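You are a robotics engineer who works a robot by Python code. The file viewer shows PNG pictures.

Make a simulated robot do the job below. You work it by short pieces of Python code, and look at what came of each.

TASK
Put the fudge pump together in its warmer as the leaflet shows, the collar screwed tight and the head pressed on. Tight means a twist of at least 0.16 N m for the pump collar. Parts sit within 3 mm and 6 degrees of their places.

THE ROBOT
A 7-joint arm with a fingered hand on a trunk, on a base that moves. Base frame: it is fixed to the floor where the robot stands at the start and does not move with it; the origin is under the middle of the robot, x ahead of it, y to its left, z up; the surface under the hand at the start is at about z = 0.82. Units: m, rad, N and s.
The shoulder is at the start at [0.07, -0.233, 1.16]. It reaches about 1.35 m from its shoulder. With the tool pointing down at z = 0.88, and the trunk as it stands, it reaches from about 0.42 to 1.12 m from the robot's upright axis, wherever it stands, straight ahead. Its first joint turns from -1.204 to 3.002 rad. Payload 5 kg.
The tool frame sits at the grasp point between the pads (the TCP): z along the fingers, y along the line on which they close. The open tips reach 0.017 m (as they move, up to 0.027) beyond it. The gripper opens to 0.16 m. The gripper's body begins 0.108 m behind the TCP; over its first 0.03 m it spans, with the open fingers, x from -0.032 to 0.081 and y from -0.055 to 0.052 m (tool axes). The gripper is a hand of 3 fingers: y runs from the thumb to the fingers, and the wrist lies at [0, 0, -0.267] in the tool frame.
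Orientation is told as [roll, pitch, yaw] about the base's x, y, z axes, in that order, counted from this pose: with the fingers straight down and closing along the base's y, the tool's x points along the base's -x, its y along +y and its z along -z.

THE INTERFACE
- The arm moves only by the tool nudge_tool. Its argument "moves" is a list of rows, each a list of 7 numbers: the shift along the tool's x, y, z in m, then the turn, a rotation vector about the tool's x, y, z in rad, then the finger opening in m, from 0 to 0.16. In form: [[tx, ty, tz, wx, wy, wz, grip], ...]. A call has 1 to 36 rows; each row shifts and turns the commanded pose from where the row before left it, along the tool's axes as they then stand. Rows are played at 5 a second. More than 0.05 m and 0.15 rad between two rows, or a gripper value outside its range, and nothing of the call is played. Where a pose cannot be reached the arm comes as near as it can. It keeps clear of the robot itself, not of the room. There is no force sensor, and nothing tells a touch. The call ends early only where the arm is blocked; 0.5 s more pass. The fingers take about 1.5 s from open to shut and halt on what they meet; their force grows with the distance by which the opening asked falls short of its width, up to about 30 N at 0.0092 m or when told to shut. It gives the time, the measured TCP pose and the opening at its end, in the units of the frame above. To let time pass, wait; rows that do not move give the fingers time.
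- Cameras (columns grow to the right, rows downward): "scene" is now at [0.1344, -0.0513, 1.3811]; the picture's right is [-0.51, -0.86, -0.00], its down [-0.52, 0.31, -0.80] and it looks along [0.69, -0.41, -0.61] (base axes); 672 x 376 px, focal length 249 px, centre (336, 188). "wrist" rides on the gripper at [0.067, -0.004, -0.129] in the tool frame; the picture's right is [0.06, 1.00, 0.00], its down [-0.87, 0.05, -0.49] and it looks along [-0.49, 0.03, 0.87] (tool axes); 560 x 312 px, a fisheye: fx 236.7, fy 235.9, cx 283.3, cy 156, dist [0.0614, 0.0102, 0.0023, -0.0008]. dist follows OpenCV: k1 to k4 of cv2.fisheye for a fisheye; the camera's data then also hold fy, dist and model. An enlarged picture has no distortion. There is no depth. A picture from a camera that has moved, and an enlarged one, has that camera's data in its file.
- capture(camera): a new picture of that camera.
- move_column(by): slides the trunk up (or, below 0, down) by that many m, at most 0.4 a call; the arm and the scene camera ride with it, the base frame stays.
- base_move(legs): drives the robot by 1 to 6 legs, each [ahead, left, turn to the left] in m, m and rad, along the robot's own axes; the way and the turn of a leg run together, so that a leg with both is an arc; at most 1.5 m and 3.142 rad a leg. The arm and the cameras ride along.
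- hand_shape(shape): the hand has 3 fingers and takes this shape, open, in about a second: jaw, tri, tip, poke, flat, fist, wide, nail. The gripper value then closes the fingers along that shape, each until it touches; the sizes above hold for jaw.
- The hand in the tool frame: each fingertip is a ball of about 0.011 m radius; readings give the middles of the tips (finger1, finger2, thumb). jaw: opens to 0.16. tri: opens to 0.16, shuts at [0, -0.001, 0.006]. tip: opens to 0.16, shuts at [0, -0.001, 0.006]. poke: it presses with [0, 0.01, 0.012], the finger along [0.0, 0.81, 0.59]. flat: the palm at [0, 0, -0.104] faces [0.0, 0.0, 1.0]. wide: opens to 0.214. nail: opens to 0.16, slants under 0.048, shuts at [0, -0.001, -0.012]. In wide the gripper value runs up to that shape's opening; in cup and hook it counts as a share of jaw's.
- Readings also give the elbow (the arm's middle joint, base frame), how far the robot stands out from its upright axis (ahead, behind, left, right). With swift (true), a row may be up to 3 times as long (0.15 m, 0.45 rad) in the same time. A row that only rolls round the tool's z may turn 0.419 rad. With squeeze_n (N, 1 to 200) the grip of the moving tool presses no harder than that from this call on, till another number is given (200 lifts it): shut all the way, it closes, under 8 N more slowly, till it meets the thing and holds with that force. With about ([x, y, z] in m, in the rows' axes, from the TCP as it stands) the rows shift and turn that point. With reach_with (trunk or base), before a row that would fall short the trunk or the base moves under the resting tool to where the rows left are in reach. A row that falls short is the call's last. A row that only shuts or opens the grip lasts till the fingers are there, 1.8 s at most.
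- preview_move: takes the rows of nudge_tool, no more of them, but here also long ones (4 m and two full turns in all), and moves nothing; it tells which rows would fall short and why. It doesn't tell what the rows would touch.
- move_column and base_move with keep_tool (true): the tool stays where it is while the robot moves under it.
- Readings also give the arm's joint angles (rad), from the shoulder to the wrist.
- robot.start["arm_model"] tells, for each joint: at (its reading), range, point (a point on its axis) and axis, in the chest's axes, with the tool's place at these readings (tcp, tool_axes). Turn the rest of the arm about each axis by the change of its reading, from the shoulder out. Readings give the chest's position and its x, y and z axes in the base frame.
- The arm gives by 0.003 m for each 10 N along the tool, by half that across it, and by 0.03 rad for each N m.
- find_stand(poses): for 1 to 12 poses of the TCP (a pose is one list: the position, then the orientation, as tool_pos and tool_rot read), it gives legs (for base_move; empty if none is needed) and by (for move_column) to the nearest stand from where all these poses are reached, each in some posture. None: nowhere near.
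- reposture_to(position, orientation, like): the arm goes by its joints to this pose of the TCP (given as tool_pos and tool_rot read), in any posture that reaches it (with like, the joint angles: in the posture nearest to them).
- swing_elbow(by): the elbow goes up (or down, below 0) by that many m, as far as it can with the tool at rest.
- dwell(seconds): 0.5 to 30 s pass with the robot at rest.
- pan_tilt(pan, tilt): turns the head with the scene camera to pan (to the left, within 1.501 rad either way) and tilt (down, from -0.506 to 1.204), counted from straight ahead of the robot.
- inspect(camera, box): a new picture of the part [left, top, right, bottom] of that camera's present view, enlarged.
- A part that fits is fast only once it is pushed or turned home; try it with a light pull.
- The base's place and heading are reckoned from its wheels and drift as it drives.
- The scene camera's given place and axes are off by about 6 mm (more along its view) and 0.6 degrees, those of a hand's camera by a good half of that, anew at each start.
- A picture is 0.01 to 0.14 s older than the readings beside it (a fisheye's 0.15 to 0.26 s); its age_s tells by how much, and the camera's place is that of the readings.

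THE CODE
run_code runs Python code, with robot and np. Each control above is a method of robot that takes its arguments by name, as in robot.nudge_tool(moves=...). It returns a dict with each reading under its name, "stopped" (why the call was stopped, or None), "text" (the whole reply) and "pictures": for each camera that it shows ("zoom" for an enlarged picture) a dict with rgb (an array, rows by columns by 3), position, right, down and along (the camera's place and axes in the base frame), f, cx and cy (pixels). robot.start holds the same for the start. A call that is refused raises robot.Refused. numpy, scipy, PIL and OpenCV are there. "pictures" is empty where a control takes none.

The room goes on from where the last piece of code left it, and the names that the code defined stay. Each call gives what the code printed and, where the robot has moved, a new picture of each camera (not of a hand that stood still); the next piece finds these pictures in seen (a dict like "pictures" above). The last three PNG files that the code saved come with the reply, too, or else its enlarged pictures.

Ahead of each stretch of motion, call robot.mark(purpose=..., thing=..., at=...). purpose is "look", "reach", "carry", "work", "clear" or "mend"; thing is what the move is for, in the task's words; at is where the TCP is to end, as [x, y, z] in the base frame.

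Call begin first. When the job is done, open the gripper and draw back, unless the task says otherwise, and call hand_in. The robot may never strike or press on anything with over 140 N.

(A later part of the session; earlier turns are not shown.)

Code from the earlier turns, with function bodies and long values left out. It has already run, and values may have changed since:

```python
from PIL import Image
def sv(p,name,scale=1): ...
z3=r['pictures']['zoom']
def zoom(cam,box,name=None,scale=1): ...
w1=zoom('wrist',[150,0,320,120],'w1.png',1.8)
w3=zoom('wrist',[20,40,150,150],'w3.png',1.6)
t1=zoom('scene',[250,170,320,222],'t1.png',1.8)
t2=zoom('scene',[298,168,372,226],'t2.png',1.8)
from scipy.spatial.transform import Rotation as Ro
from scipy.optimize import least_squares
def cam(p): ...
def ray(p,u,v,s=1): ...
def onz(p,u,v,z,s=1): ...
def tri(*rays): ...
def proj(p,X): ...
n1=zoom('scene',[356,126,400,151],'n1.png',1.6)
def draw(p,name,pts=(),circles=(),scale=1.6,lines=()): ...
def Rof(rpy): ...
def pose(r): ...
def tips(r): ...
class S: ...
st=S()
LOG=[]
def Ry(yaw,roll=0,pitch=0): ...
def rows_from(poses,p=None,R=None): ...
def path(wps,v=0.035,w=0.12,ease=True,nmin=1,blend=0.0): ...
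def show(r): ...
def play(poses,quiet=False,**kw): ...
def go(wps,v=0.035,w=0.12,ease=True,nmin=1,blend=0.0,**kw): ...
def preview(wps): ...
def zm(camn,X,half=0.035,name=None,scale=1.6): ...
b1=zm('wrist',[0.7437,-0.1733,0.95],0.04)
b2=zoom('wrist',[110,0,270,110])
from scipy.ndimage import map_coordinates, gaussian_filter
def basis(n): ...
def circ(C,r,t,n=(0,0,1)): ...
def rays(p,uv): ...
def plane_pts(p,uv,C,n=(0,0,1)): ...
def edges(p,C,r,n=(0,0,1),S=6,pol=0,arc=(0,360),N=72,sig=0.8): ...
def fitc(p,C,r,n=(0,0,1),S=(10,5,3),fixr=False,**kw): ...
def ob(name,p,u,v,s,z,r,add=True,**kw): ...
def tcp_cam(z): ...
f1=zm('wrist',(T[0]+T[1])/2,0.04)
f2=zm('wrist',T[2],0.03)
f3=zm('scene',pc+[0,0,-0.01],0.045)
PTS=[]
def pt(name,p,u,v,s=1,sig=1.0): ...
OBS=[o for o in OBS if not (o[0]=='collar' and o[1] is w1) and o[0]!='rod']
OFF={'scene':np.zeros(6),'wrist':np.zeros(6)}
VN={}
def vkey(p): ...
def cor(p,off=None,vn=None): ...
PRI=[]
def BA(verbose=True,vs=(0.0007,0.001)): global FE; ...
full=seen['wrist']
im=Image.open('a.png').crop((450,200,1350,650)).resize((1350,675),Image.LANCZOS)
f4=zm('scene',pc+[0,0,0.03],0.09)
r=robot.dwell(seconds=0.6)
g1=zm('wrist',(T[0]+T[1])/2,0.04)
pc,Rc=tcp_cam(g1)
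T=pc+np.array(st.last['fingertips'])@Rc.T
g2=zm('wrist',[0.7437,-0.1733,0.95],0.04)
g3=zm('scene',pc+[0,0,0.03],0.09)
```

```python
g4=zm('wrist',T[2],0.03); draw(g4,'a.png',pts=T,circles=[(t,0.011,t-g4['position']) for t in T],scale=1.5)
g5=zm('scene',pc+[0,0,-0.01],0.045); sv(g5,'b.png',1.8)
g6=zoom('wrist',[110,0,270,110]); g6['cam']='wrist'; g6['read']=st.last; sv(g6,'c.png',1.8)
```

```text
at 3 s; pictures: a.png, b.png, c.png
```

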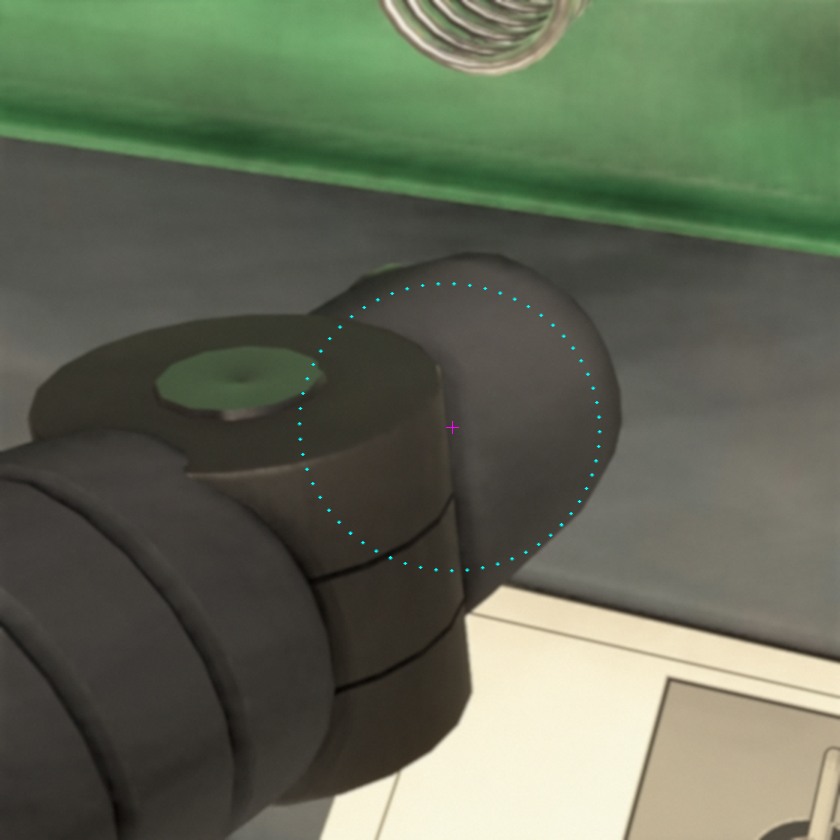

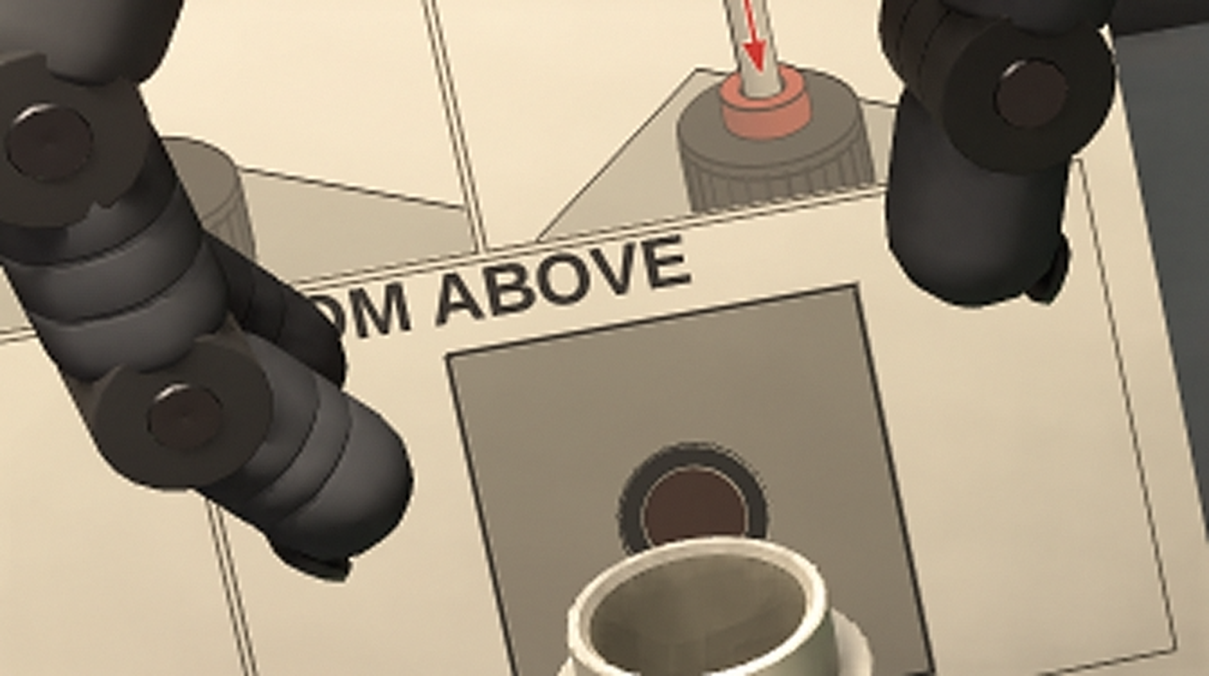

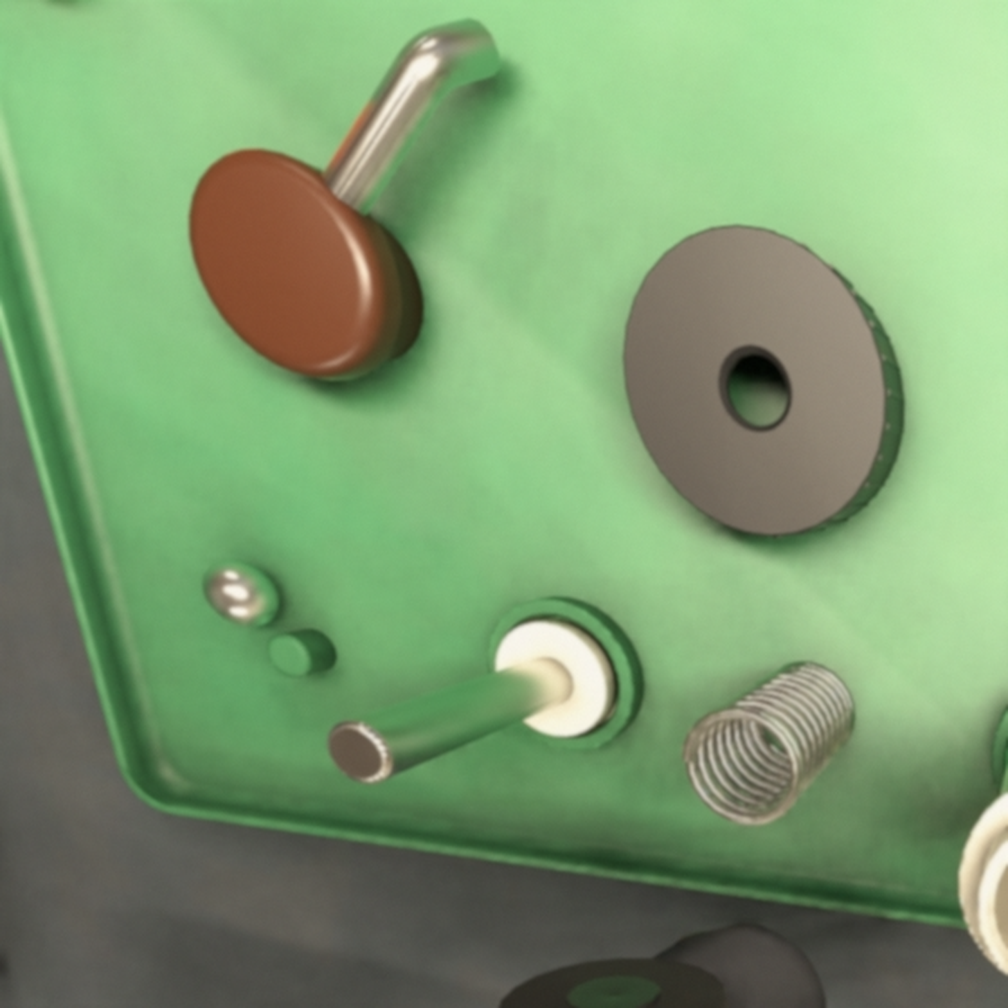

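```python
OBS=[o for o in OBS if o[1] is not b1 and o[1] is not b2]
PTS=[o for o in PTS if not any(o[1] is z for z in (f1,f2,f3,b2))]
ob('barrel_in',g2,530,555,1.8,0.9594,0.0143,pol=1)
ob('collar',g6,756,385,1.8,0.8606,0.029,S=(6,3,2))
pt('rod',g6,355,752,1.8); pt('ball',g6,242,595,1.8); pt('peg',g6,290,655,1.8); pt('collarc',g6,755,388,1.8)
pt('hubF',g1,725,252,1.5,2); pt('hubF',g5,184,417,1.8,1.5)
pt('hubT',g4,240,379,1.5,2); pt('hubT',g5,1031,93,1.8,1.0)
pt('tipT',g4,473,400,1.5,4); pt('tipT',g5,975,220,1.8,2)
pt('tipF',g1,432,273,1.5,4); pt('tipF',g5,333,483,1.8,2)
k1=vkey(g1); pc1=pc.copy(); Rc1=Rc.copy()
TF=pc1+Rc1@np.array([0.015,0.0455,0.0057]); TT=pc1+Rc1@np.array([0,-0.0462,0.005])
PRI.append(lambda F,o,v:np.concatenate([(F['tipF']-TF-v[k1][:3])/0.0012,(F['tipT']-TT-v[k1][:3])/0.0012]))
BA()
for n in ('hubF','hubT','tipF','tipT'): print(n,Rc.T@(FE[n]-pc-VN[k1][:3]))
```

```text
barrel_in wrist [ 0.7437 -0.1717  0.9594] 0.01437 rms 0.15 72 72
collar wrist [ 0.6639 -0.2466  0.8606] 0.02827 rms 0.31 71 71
   barrel_in wrist -0.19 0.09
   barrel_in scene -0.14 0.34
   barrel_in scene -0.09 0.39
   collar scene 0.21 0.32
   red wrist 0.04 0.14
   red scene -0.02 0.2
   yellow wrist -0.14 0.12
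   yellow scene 0.08 0.16
   barrel_in wrist 0.12 0.12
   collar wrist -0.22 0.32
scene [-1.3 -2.9 -9.2 -3.6 -1.6  1.4] +- [2.2 1.8 3.3 2.2 2.7 2.4]
wrist [-0.5  1.4  0.4 -2.  -1.2 -1.1] +- [0.8 0.9 1.3 2.5 2.1 2.8]
scene (np.float64(0.1344), np.float64(-0.0513), np.float64(1.3811)) [ 0.  -0.1  0.1  0.   0.1  0. ]
scene (np.float64(0.1348), np.float64(-0.0514), np.float64(1.3813)) [ 0.  -0.1  0.   0.1  0.   0. ]
scene (np.float64(0.1349), np.float64(-0.0515), np.float64(1.3813)) [ 0.   0.2 -0.1 -0.1 -0.1 -0. ]
wrist (np.float64(0.639), np.float64(-0.1581), np.float64(1.3284)) [-0.4 -0.3 -0.4  0.1 -0.1 -0.1]
wrist (np.float64(0.6788), np.float64(-0.1772), np.float64(1.1416)) [ 0.4  0.2  0.1 -0.3  0.   0.1]
barrel_in [ 0.746  -0.1722  0.9599  0.0144] [1.2 1.  1.4 0.1]
collar [ 0.6663 -0.2478  0.8586  0.0286] [1.3 1.2 1.7 0.2]
red [ 0.5889 -0.396   0.8383  0.0139] [1.6 1.6 1.9 0.1]
yellow [ 0.6111 -0.1523  0.8382  0.0139] [1.3 1.1 1.9 0.1]
ball [ 0.7189 -0.3909  0.834 ] [1.6 1.7 2.1]
collarc [ 0.6663 -0.2476  0.859 ] [1.3 1.2 1.9]
hubF [ 0.72   -0.1121  1.0275] [1.1 1.  1.3]
hubT [ 0.7334 -0.2252  1.0316] [1.2 1.1 1.3]
peg [ 0.7321 -0.3795  0.8393] [1.6 1.7 2.1]
rod [ 0.7333 -0.3102  0.9314] [1.3 1.4 1.7]
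tipF [ 0.7309 -0.128   1.0061] [1.1 1.  1.2]
tipT [ 0.7456 -0.2183  1.0077] [1.1 1.  1.2]
wc1 [ 0.6815 -0.4935  0.9711] [1.7 2.1 1.7]
wc2 [ 0.8351 -0.5097  0.9713] [2.1 2.3 1.7]
wc3 [ 0.6648 -0.6461  0.9711] [2.  2.9 1.7]
wc4 [ 0.8186 -0.6629  0.9711] [2.3 3.1 1.7]
hubF [ 0.0261  0.0608 -0.0147]
hubT [ 0.0128 -0.0523 -0.019 ]
tipF [0.0152 0.0448 0.0066]
tipT [ 0.0005 -0.0455  0.0049]
at 3 s; pictures: none, as the robot has not moved
```

```python
st.p=np.array([0.7460,-0.1730,1.0126]); st.R=Ry(0,0.0005,0.0005)
def settle(s=0.5):
    r=robot.dwell(seconds=s); st.last=r; LOG.append(r)
    w=robot.capture(camera='wrist')['pictures']['wrist']; w['read']=r; w['cam']='wrist'
    st.pc,st.Rc=tcp_cam(w); st.w=w
    print('settled t',r['clock'],'tcp(cam)',st.pc,'err mm',np.round((st.pc-st.p)*1000,1),'read',r['tool_pos'],r['tool_rot'],'w',r['width'],'tips',r['fingertips'],'q',r['joint angles'])
    return r
go([([0.746,-0.1738,0.9622],Ry(0),0.054)],v=0.018,quiet=True)
settle()
T=st.pc+np.array(st.last['fingertips'])@st.Rc.T
c1=zm('wrist',[0.746,-0.172,0.958],0.045)
f=fitc(cor(c1),FE['barrel_in'][:3],0.0144,fixr=True,pol=1); print(f['C'],f['rms'],st.Rc.T@(f['C']-st.pc))
draw(cor(c1),'a.png',pts=T,circles=[(FE['barrel_in'][:3],0.0144)]+[(t,0.011,t-c1['position']) for t in T],scale=1.5)
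c2=zm('scene',[0.746,-0.172,0.958],0.04)
draw(cor(c2),'b.png',pts=T,circles=[(FE['barrel_in'][:3],0.0144),(FE['barrel_in'][:3]-[0,0,0.0115],0.0205)]+[(t,0.011,t-c2['position']) for t in T],scale=1.8)
```

```text
settled t 5.3 tcp(cam) [ 0.7447 -0.174   0.9622] err mm [-1.3 -0.2  0. ] read [0.7444, -0.1749, 0.9632] [0.001, 0.001, 0.0] w 0.0538 tips [[0.0148, 0.0382, 0.0063], [-0.0152, 0.0383, 0.0058], [-0.0004, -0.0392, 0.0053]] q [2.255, 0.527, -2.222, 1.88, -1.14, 0.469, 1.262]
[ 0.7452 -0.172   0.9584] 0.14908739629874937 [-0.0006  0.002   0.0038]
at 5 s; pictures: scene, wrist, a.png, b.png
```

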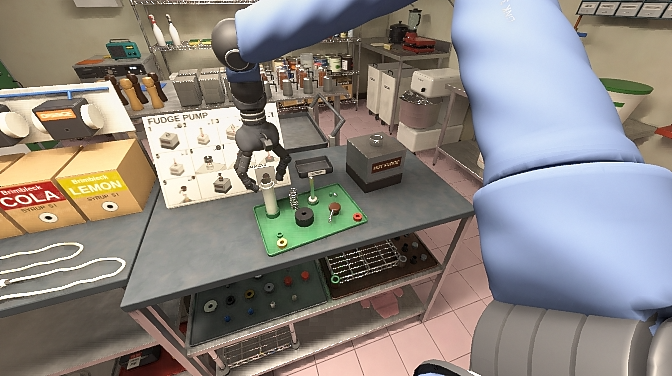

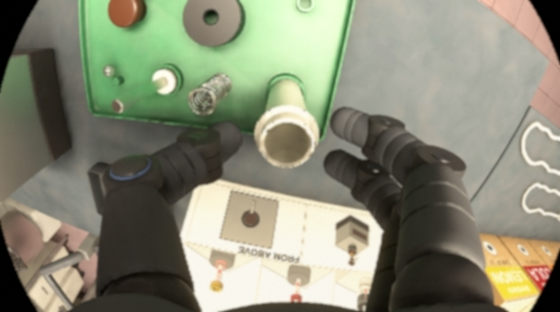

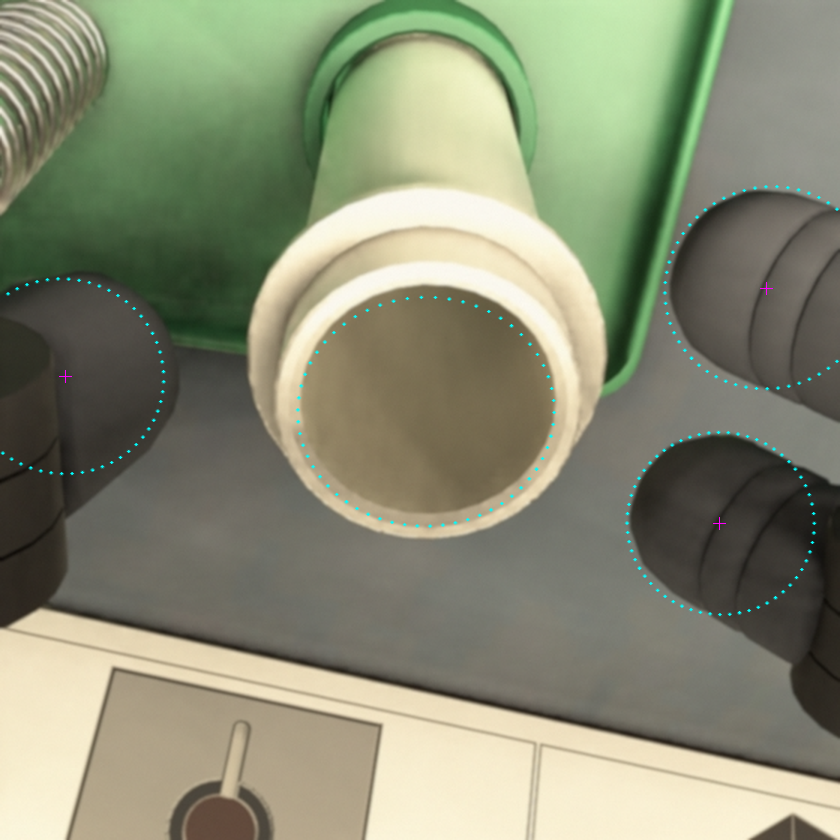

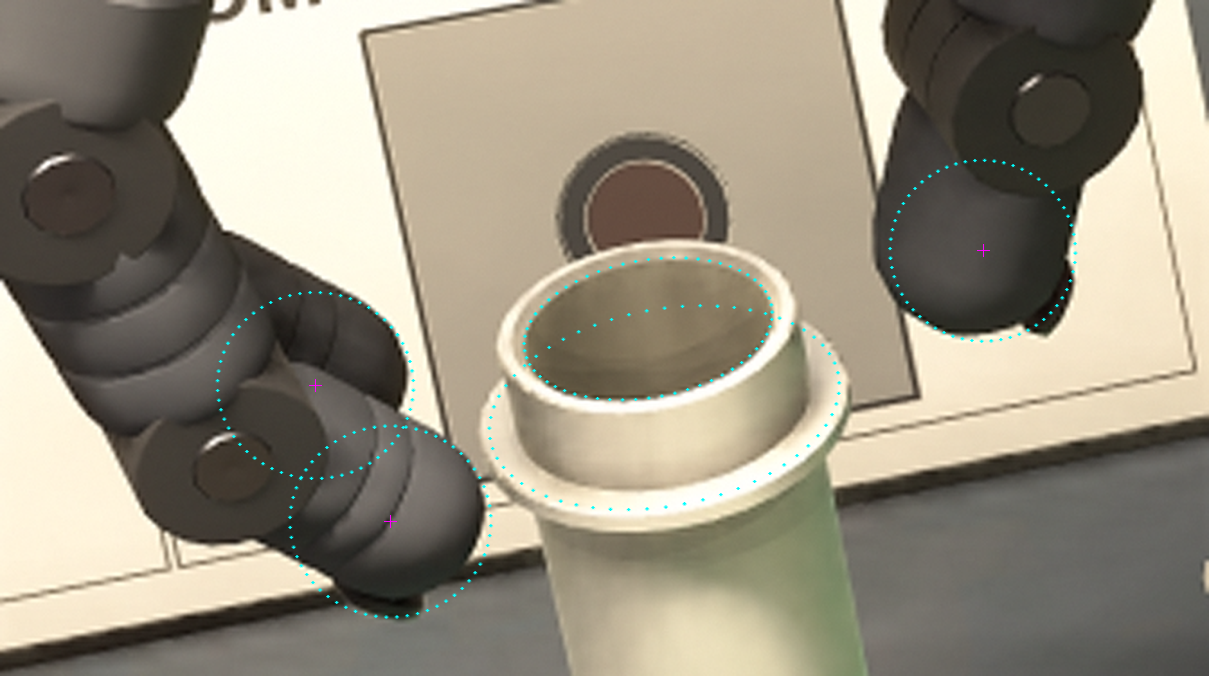

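```python
r=play([(st.p+np.array([0,0,0.0004]),st.R,0.042),(st.p+np.array([0,0,0.0004]),st.R,0.0)],squeeze_n=15)
settle()
T=st.pc+np.array(st.last['fingertips'])@st.Rc.T
c1=zm('wrist',[0.746,-0.172,0.958],0.045)
f=fitc(cor(c1),FE['barrel_in'][:3],0.0144,fixr=True,pol=1); print(f['C'],f['rms'],st.Rc.T@(f['C']-st.pc))
draw(cor(c1),'a.png',pts=T,circles=[(f['C'],0.0144)]+[(t,0.011,t-c1['position']) for t in T],scale=1.5)
c2=zm('scene',[0.746,-0.172,0.91],0.09)
draw(cor(c2),'b.png',pts=T,circles=[(FE['barrel_in'][:3],0.0144),(FE['barrel_in'][:3]-[0,0,0.0115],0.0205)]+[(t,0.011,t-c2['position']) for t in T],scale=1.8)
```

```text
t 7.2 stopped None pos [ 0.7439 -0.1749  0.9618] rot [0.001, 0.001, 0.0] w 0.0272 | err mm [-2.1 -1.1 -0.8] mrad [ 1.  1. -0.]
  q [2.255, 0.525, -2.222, 1.876, -1.14, 0.471, 1.26] tips [[0.0154, 0.0225, 0.0058], [-0.0145, 0.023, 0.0062], [0.0009, -0.0256, 0.0041]] chest [0.0049, -0.0039, 1.1592]
settled t 7.7 tcp(cam) [ 0.746  -0.1729  0.962 ] err mm [-0.   0.9 -0.6] read [0.7439, -0.1748, 0.9619] [0.003, 0.001, 0.0] w 0.0264 tips [[0.0154, 0.0225, 0.0058], [-0.0145, 0.023, 0.0062], [0.0009, -0.0256, 0.0041]] q [2.255, 0.527, -2.222, 1.876, -1.14, 0.471, 1.26]
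[ 0.7429 -0.1709  0.9659] 0.5565944042714464 [ 0.0031  0.002  -0.0039]
at 8 s; pictures: scene, wrist, a.png, b.png
```

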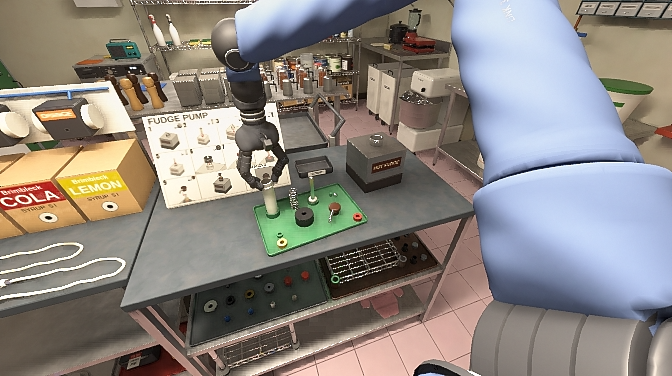

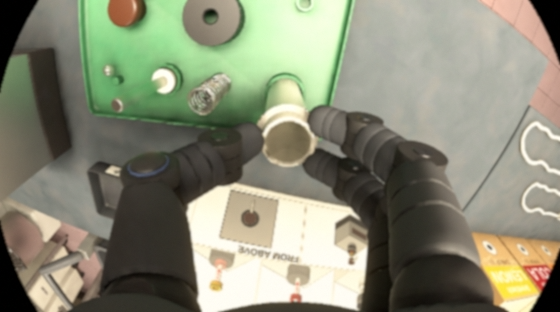

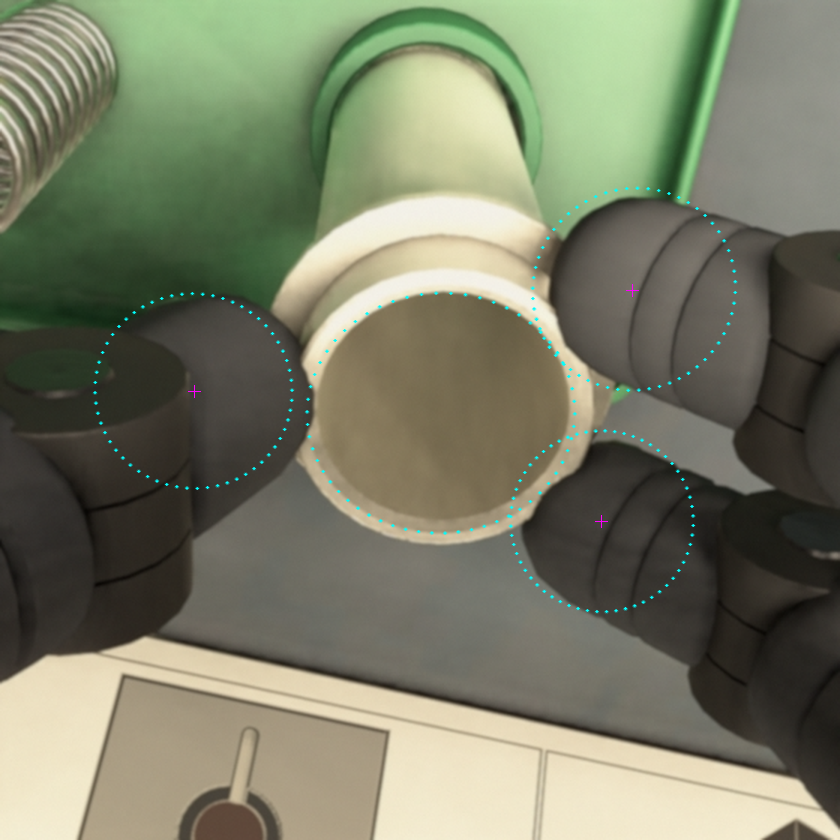

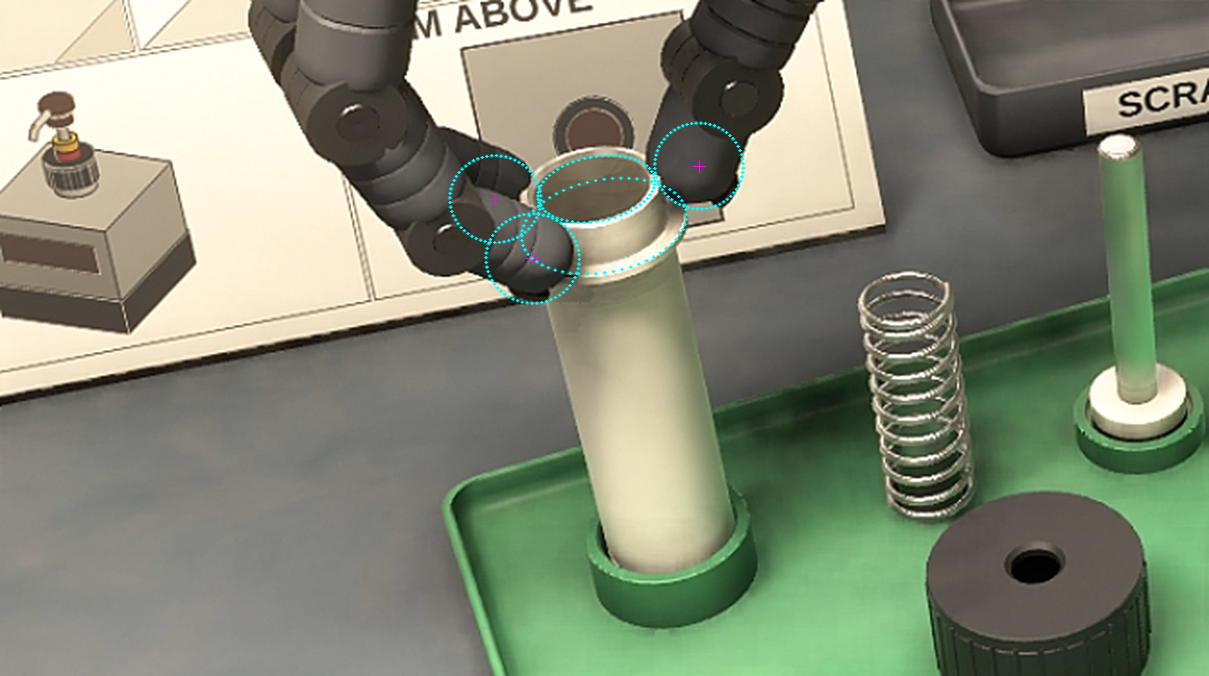

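```python
for dz in (0.0,0.1,0.18):
    print('--- trunk',dz)
    preview([([0.746,-0.174,1.145-dz],Ry(0),None),([0.748,-0.577,1.145-dz],None,None),([0.748,-0.577,1.01-dz],None,None),([0.748,-0.577,1.06-dz],None,None),([0.72,-0.39,1.06-dz],None,None),([0.72,-0.39,0.84-dz],Ry(0.7),None),([0.59,-0.39,0.84-dz],Ry(0.),None),([0.61,-0.15,0.84-dz],Ry(0.),None),([0.61,-0.15,1.1-dz],Ry(0.),None),([0.748,-0.577,1.12-dz],None,None)])
print(st.last['text'])
```

```text
--- trunk 0.0
would fall short: row 2, 10 (row 2: joint 3, 5 at its end (1 is at the shoulder); short by 0.035 m and 0.017 rad; another posture of the arm reaches the last pose; with reach_with the robot looks for a place from which the rows are in reach)
fingertips at the last pose, as now bent (base frame): [[0.731, -0.554, 1.114], [0.761, -0.554, 1.114], [0.746, -0.602, 1.116]]
--- trunk 0.1
every row is in reach
fingertips at the last pose, as now bent (base frame): [[0.731, -0.554, 1.014], [0.761, -0.554, 1.014], [0.746, -0.602, 1.016]]
--- trunk 0.18
every row is in reach
fingertips at the last pose, as now bent (base frame): [[0.731, -0.554, 0.934], [0.761, -0.554, 0.934], [0.746, -0.602, 0.936]]
clock: 7.7
tool_pos: [0.7439, -0.1748, 0.9619]
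tool_rot: [0.003, 0.001, 0.0]
width: 0.0264
shape: jaw
fingertips: [[0.0154, 0.0225, 0.0058], [-0.0145, 0.023, 0.0062], [0.0009, -0.0256, 0.0041]]
joint angles: [2.255, 0.527, -2.222, 1.876, -1.14, 0.471, 1.26]
elbow: [0.4724, -0.4904, 1.4579]
trunk travel left (down, up): [-0.55, 0.39]
robot x, y, heading: [0.0007, 0.0001, 0.001]
stands out: [0.805, 0.28, 0.28, 0.59]
chest position: [0.0049, -0.0039, 1.1592]
chest axes: [[1.0, 0.0, -0.0044], [0.0, 1.0, 0.0035], [0.0044, -0.0035, 1.0]]
head pan, tilt: [-0.534, 0.646]
at 8 s; pictures: scene, wrist
```

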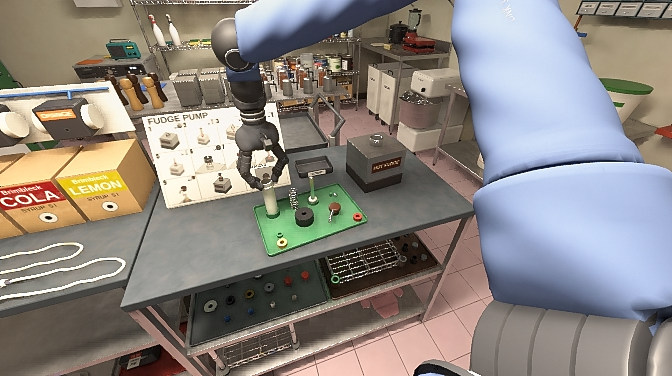

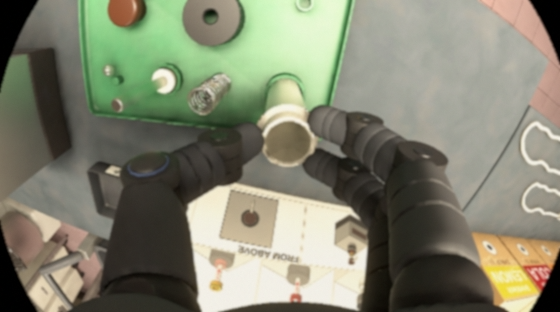

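```python
robot.mark(purpose='carry',thing='pump barrel',at=[0.748,-0.577,1.015])
go([(st.p+[0,0,0.035],None,None)],v=0.012,quiet=True)
print(st.last['width'])
if st.last['width']>0.02:
    r=robot.move_column(by=0.15); st.p=st.p+[0,0,0.15]; st.last=r; show(r)
    settle()
    c2=zm('scene',st.p-[0,0,0.06],0.09,'b.png',1.8)
    c1=zm('wrist',st.p-[0,0,0.02],0.045,'a.png',1.5)
```

```text
0.027
t 11.4 stopped None pos [ 0.7453 -0.1753  1.1456] rot [0.001, 0.001, 0.0] w 0.027 | err mm [-0.7 -1.5 -2. ] mrad [ 1.  1. -0.]
  q [2.302, 0.52, -2.22, 1.866, -1.159, 0.522, 1.248] tips [[0.0154, 0.0225, 0.0058], [-0.0145, 0.023, 0.0062], [0.0005, -0.024, 0.0037]] chest [0.0071, -0.0049, 1.3081]
settled t 11.9 tcp(cam) [ 0.7465 -0.1742  1.1479] err mm [ 0.5 -0.4  0.3] read [0.745, -0.1751, 1.146] [0.001, 0.001, 0.0] w 0.027 tips [[0.0154, 0.0225, 0.0058], [-0.0145, 0.023, 0.0062], [0.0005, -0.024, 0.0037]] q [2.302, 0.52, -2.22, 1.866, -1.159, 0.522, 1.248]
at 12 s; pictures: scene, wrist, b.png, a.png
```

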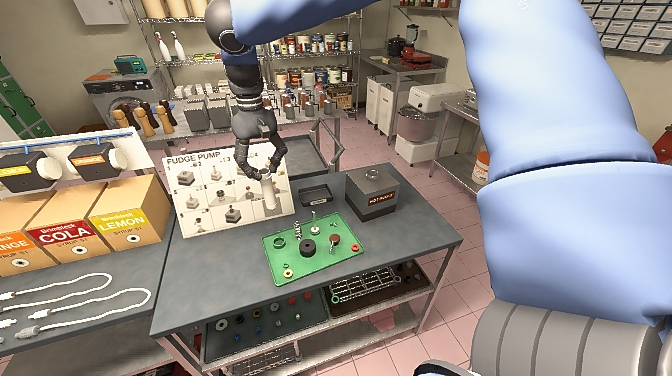

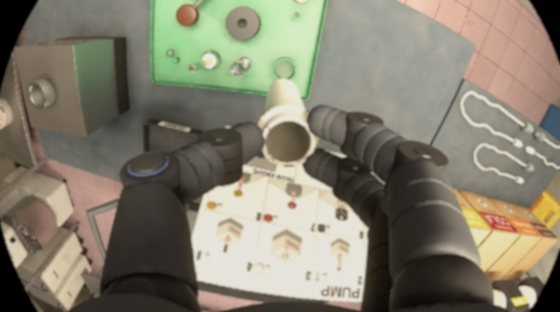

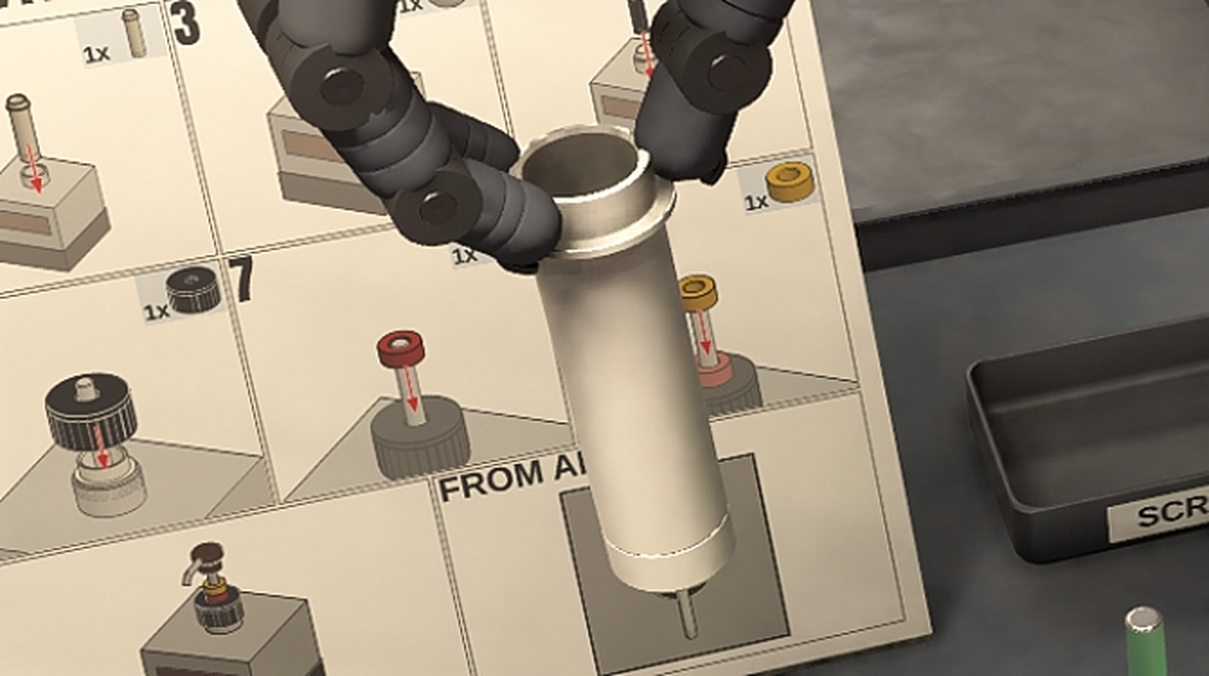

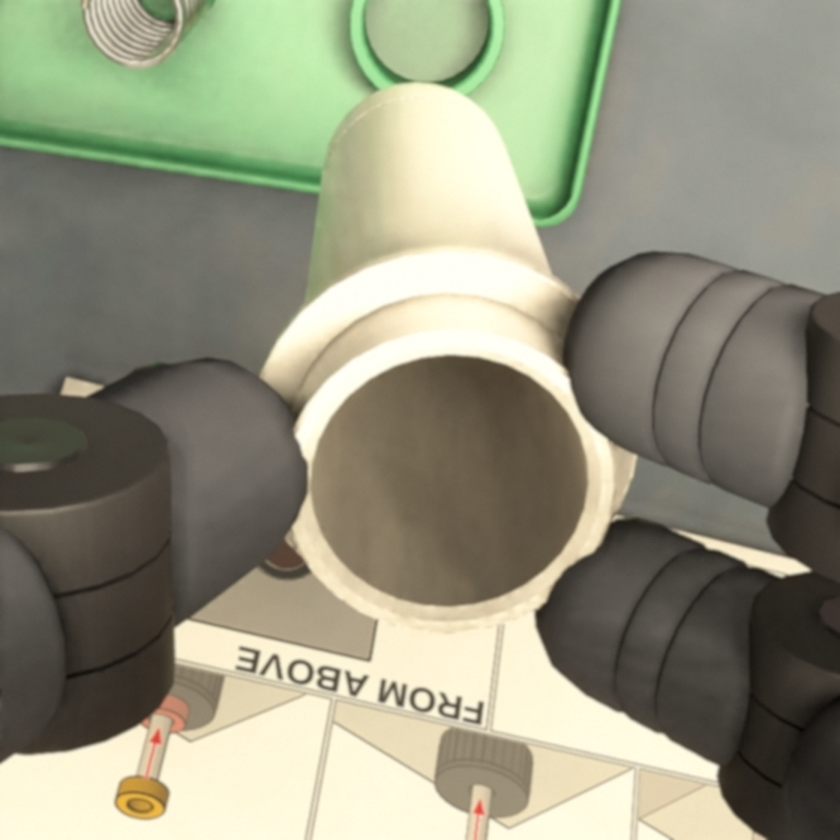

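```python
def sil(p,A,B,r,S=5,N=24,sides=(1,-1),sig=0.8):
    """edge points on the outlines of a cylinder from A to B"""
    A=np.array(A,float);B=np.array(B,float);ax=(B-A)/np.linalg.norm(B-A); o=p['position']
    im=gaussian_filter(p['rgb'].astype(float),(sig,sig,0)); H,W=im.shape[:2]; ss=np.arange(-S,S+.01,.25); E=[]
    for sd in sides:
        for a in np.linspace(0,1,N):
            X=A+a*(B-A); v=o-X; v-=ax*(v@ax); d=np.linalg.norm(v); v/=d; w=np.cross(ax,v)*sd
            n=v*r/d+w*np.sqrt(1-(r/d)**2)
            u=proj(p,X+r*n)[0]; tg=proj(p,X+r*n+ax*1e-3)[0]-u; nr=np.array([tg[1],-tg[0]]); nr/=np.linalg.norm(nr)
            q=u+ss[:,None]*nr
            if q.min()<1 or q[:,0].max()>W-2 or q[:,1].max()>H-2: continue
            vv=np.stack([map_coordinates(im[...,k],[q[:,1],q[:,0]],order=1) for k in range(3)],1)
            sc=np.linalg.norm(vv[4:]-vv[:-4],axis=1); i=np.argmax(sc)
            if sc[i]<4 or i==0 or i==len(sc)-1: continue
            j=slice(max(0,i-4),i+5); w_=np.clip(sc[j]-0.7*sc[i],0,None)
            E.append(u+nr*(ss[2:-2][j]@w_/w_.sum()))
    return np.array(E)
def linedist(p,E,A,ax):
    o,d=rays(p,E); n=np.cross(d,ax); n/=np.linalg.norm(n,axis=1)[:,None]
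    return np.abs(n@(np.array(A)-o))
def cyl_lines(p,A,B,r):
    A=np.array(A,float);B=np.array(B,float);ax=(B-A)/np.linalg.norm(B-A); L=[]
    v=p['position']-A; v-=ax*(v@ax); d=np.linalg.norm(v); v/=d
    for sd in (1,-1):
        n=v*r/d+np.cross(ax,v)*sd*np.sqrt(1-(r/d)**2); L.append((A+r*n,B+r*n))
    return L
cw=cor(c1); cs=cor(c2)
ft=fitc(cw,onz(cw,449,480,st.pc[2]-0.0038,1.5),0.0144,pol=1,S=(5,3,2)); print('top',ft['C'],ft['r'],ft['rms'],st.Rc.T@(ft['C']-st.pc))
fs=fitc(cs,onz(cs,579,164,st.pc[2]-0.0032,1.8),0.0144,pol=1,S=(4,3,2),arc=(200,460)); print('top scene',fs['C'],fs['r'],fs['rms'])
top=ft['C']; bot=top+[0,0,-0.13]
for S_ in (14,6,3):
    ax=(bot-top)/np.linalg.norm(bot-top)
    Ew=sil(cw,top+ax*0.075,top+ax*0.115,0.017,S=S_); Es=sil(cs,top+ax*0.035,top+ax*0.115,0.017,S=S_)
    def f(x):
        b=np.array([x[0],x[1],bot[2]]); a=(b-top)/np.linalg.norm(b-top)
        return np.concatenate([(linedist(cw,Ew,top,a)-x[2])*cw['f']/0.24,(linedist(cs,Es,top+fs['C']-ft['C'],a)-x[2])*cs['f']/0.76])
    so=least_squares(f,[*bot[:2],0.017],loss='cauchy',f_scale=0.7,x_scale=1e-3); bot[:2]=so.x[:2]
    print(so.x,np.median(np.abs(so.fun)),'tilt',(bot-top)[:2]/0.13)
ax=(bot-top)/np.linalg.norm(bot-top); d=fs['C']-ft['C']
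draw(cw,'a.png',circles=[(top,0.0144,ax),(bot,so.x[2],ax)],lines=cyl_lines(cw,top,bot,so.x[2]),scale=1.5)
draw(cs,'b.png',circles=[(top+d,0.0144,ax),(bot+d,so.x[2],ax)],lines=cyl_lines(cs,top+d,bot+d,so.x[2]),scale=1.8)
n2=zm('scene',[0.749,-0.578,0.99],0.04); n2c=cor(n2)
fn=fitc(n2c,[0.7495,-0.578,0.997],0.0228,S=(6,3,2)); print('neck',fn['C'],fn['r'],fn['rms'],fn['n'])
fn1=fitc(cor(n1),[0.7495,-0.578,0.997],0.0228,S=(6,3,2)); print('neck',fn1['C'],fn1['r'],fn1['rms'],fn1['n'])
print(tri((n2c['position'],(fn['C']-n2c['position'])/np.linalg.norm(fn['C']-n2c['position'])),(cor(n1)['position'],(fn1['C']-cor(n1)['position'])/np.linalg.norm(fn1['C']-cor(n1)['position'])),ray(cor(w3),410,553,1.6)))
draw(n2c,'c.png',circles=[(fn['C'],fn['r'])])
```

```text
top [ 0.7464 -0.1713  1.1441] 0.014423735139001173 0.5259023035706669 [0.     0.0028 0.0038]
top scene [ 0.745  -0.1713  1.1447] 0.014359065280045265 0.32606460499601236
[ 0.7496 -0.1744  0.0176] 0.3715467833102206 tilt [ 0.0244 -0.0237]
[ 0.7496 -0.1744  0.0176] 0.23964379269857655 tilt [ 0.0241 -0.0236]
[ 0.7495 -0.1743  0.0175] 0.26625989894770474 tilt [ 0.0238 -0.0233]
neck [ 0.7505 -0.578   0.997 ] 0.022969164333050473 0.6088857843766385 62
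neck [ 0.749  -0.5775  0.997 ] 0.02288739686946835 0.5449274325950144 58
(array([ 0.7484, -0.5765,  0.9978]), [0.0008, 0.0004, 0.0006])
at 12 s; pictures: a.png, b.png, c.png
```

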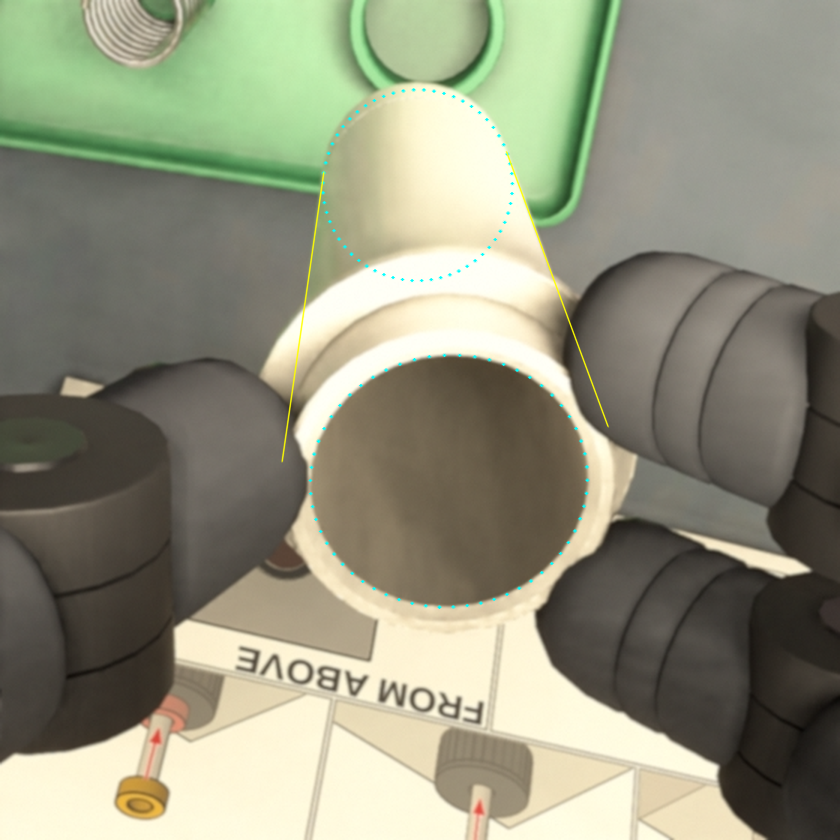

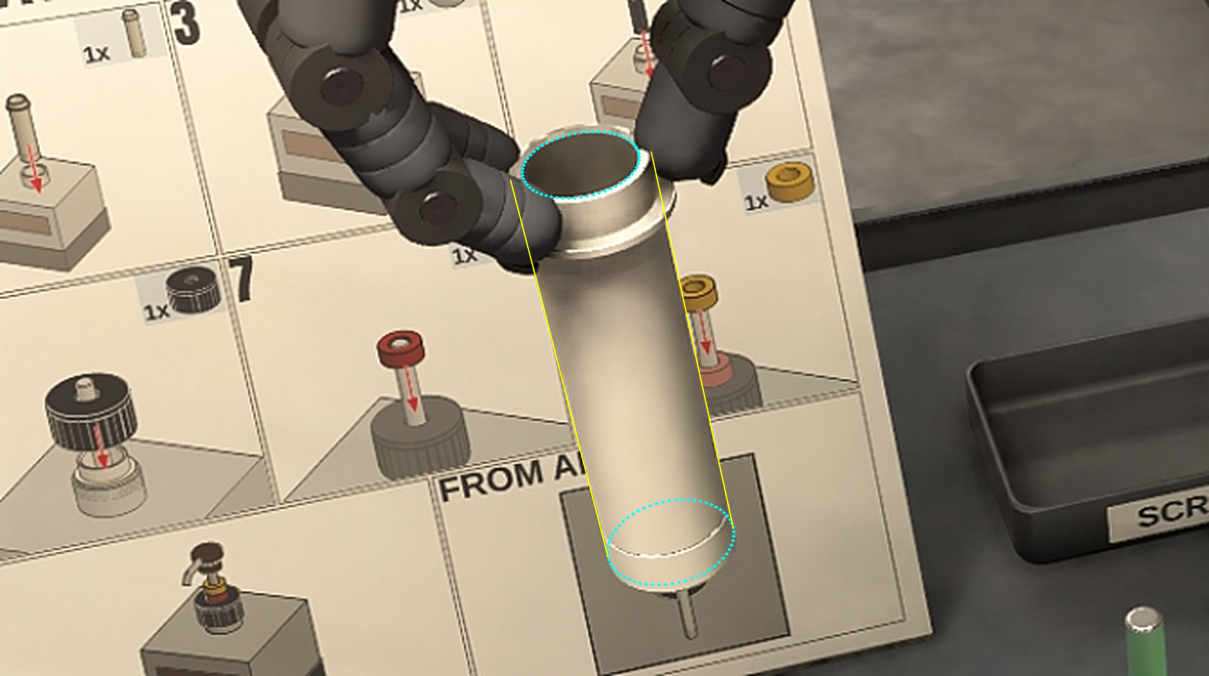

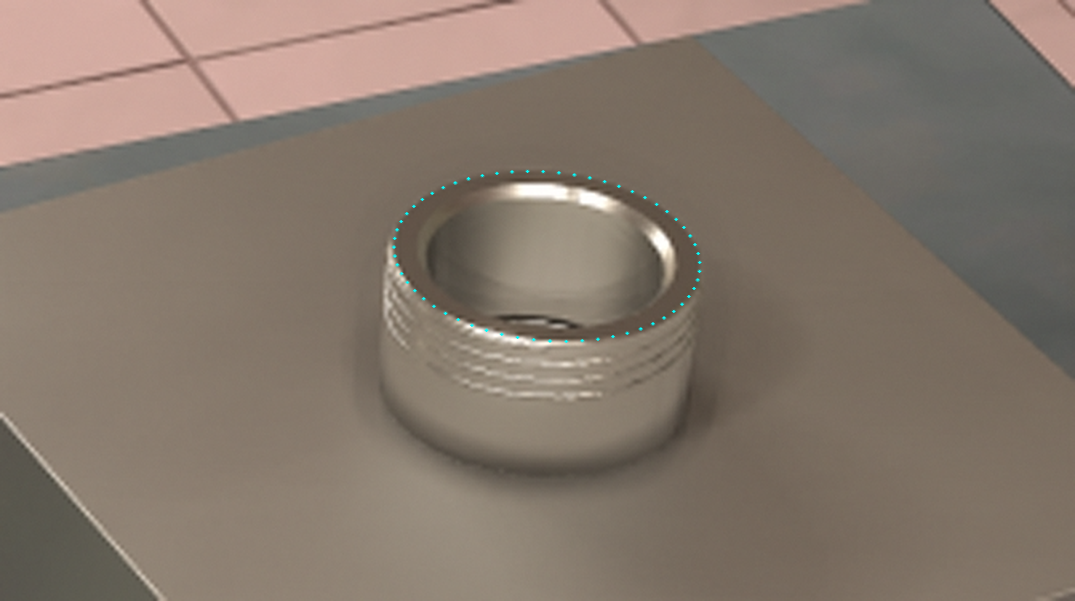

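```python
NECK=np.array([0.7490,-0.5770,0.9975])
Rb=Ro.from_rotvec([0.022,0.016,0]).as_matrix()@st.R
top_t=np.array([0,0.0028,0.0038])
tgt=np.array([NECK[0],NECK[1],1.1445])-Rb@top_t
print(tgt)
go([(tgt,Rb,None)],v=0.035,quiet=True)
settle(0.6)
c2=zm('scene',NECK+[0,0,0.07],0.10,'b.png',1.8)
c3=zm('scene',NECK+[0,0,0.01],0.04,'c.png',1.6)
c1=zm('wrist',NECK+[0,0,0.08],0.06,'a.png',1.8)
```

```text
[ 0.7491 -0.5799  1.1482]
settled t 15.5 tcp(cam) [ 0.7472 -0.5808  1.1485] err mm [-1.8 -0.9  0.3] read [0.748, -0.5806, 1.1485] [0.018, 0.015, 0.003] w 0.026 tips [[0.0154, 0.0225, 0.0058], [-0.0145, 0.023, 0.0062], [0.0005, -0.024, 0.0037]] q [2.459, 0.904, -2.557, 1.595, -1.346, 0.511, 0.482]
at 15 s; pictures: scene, wrist, b.png, c.png, a.png
```

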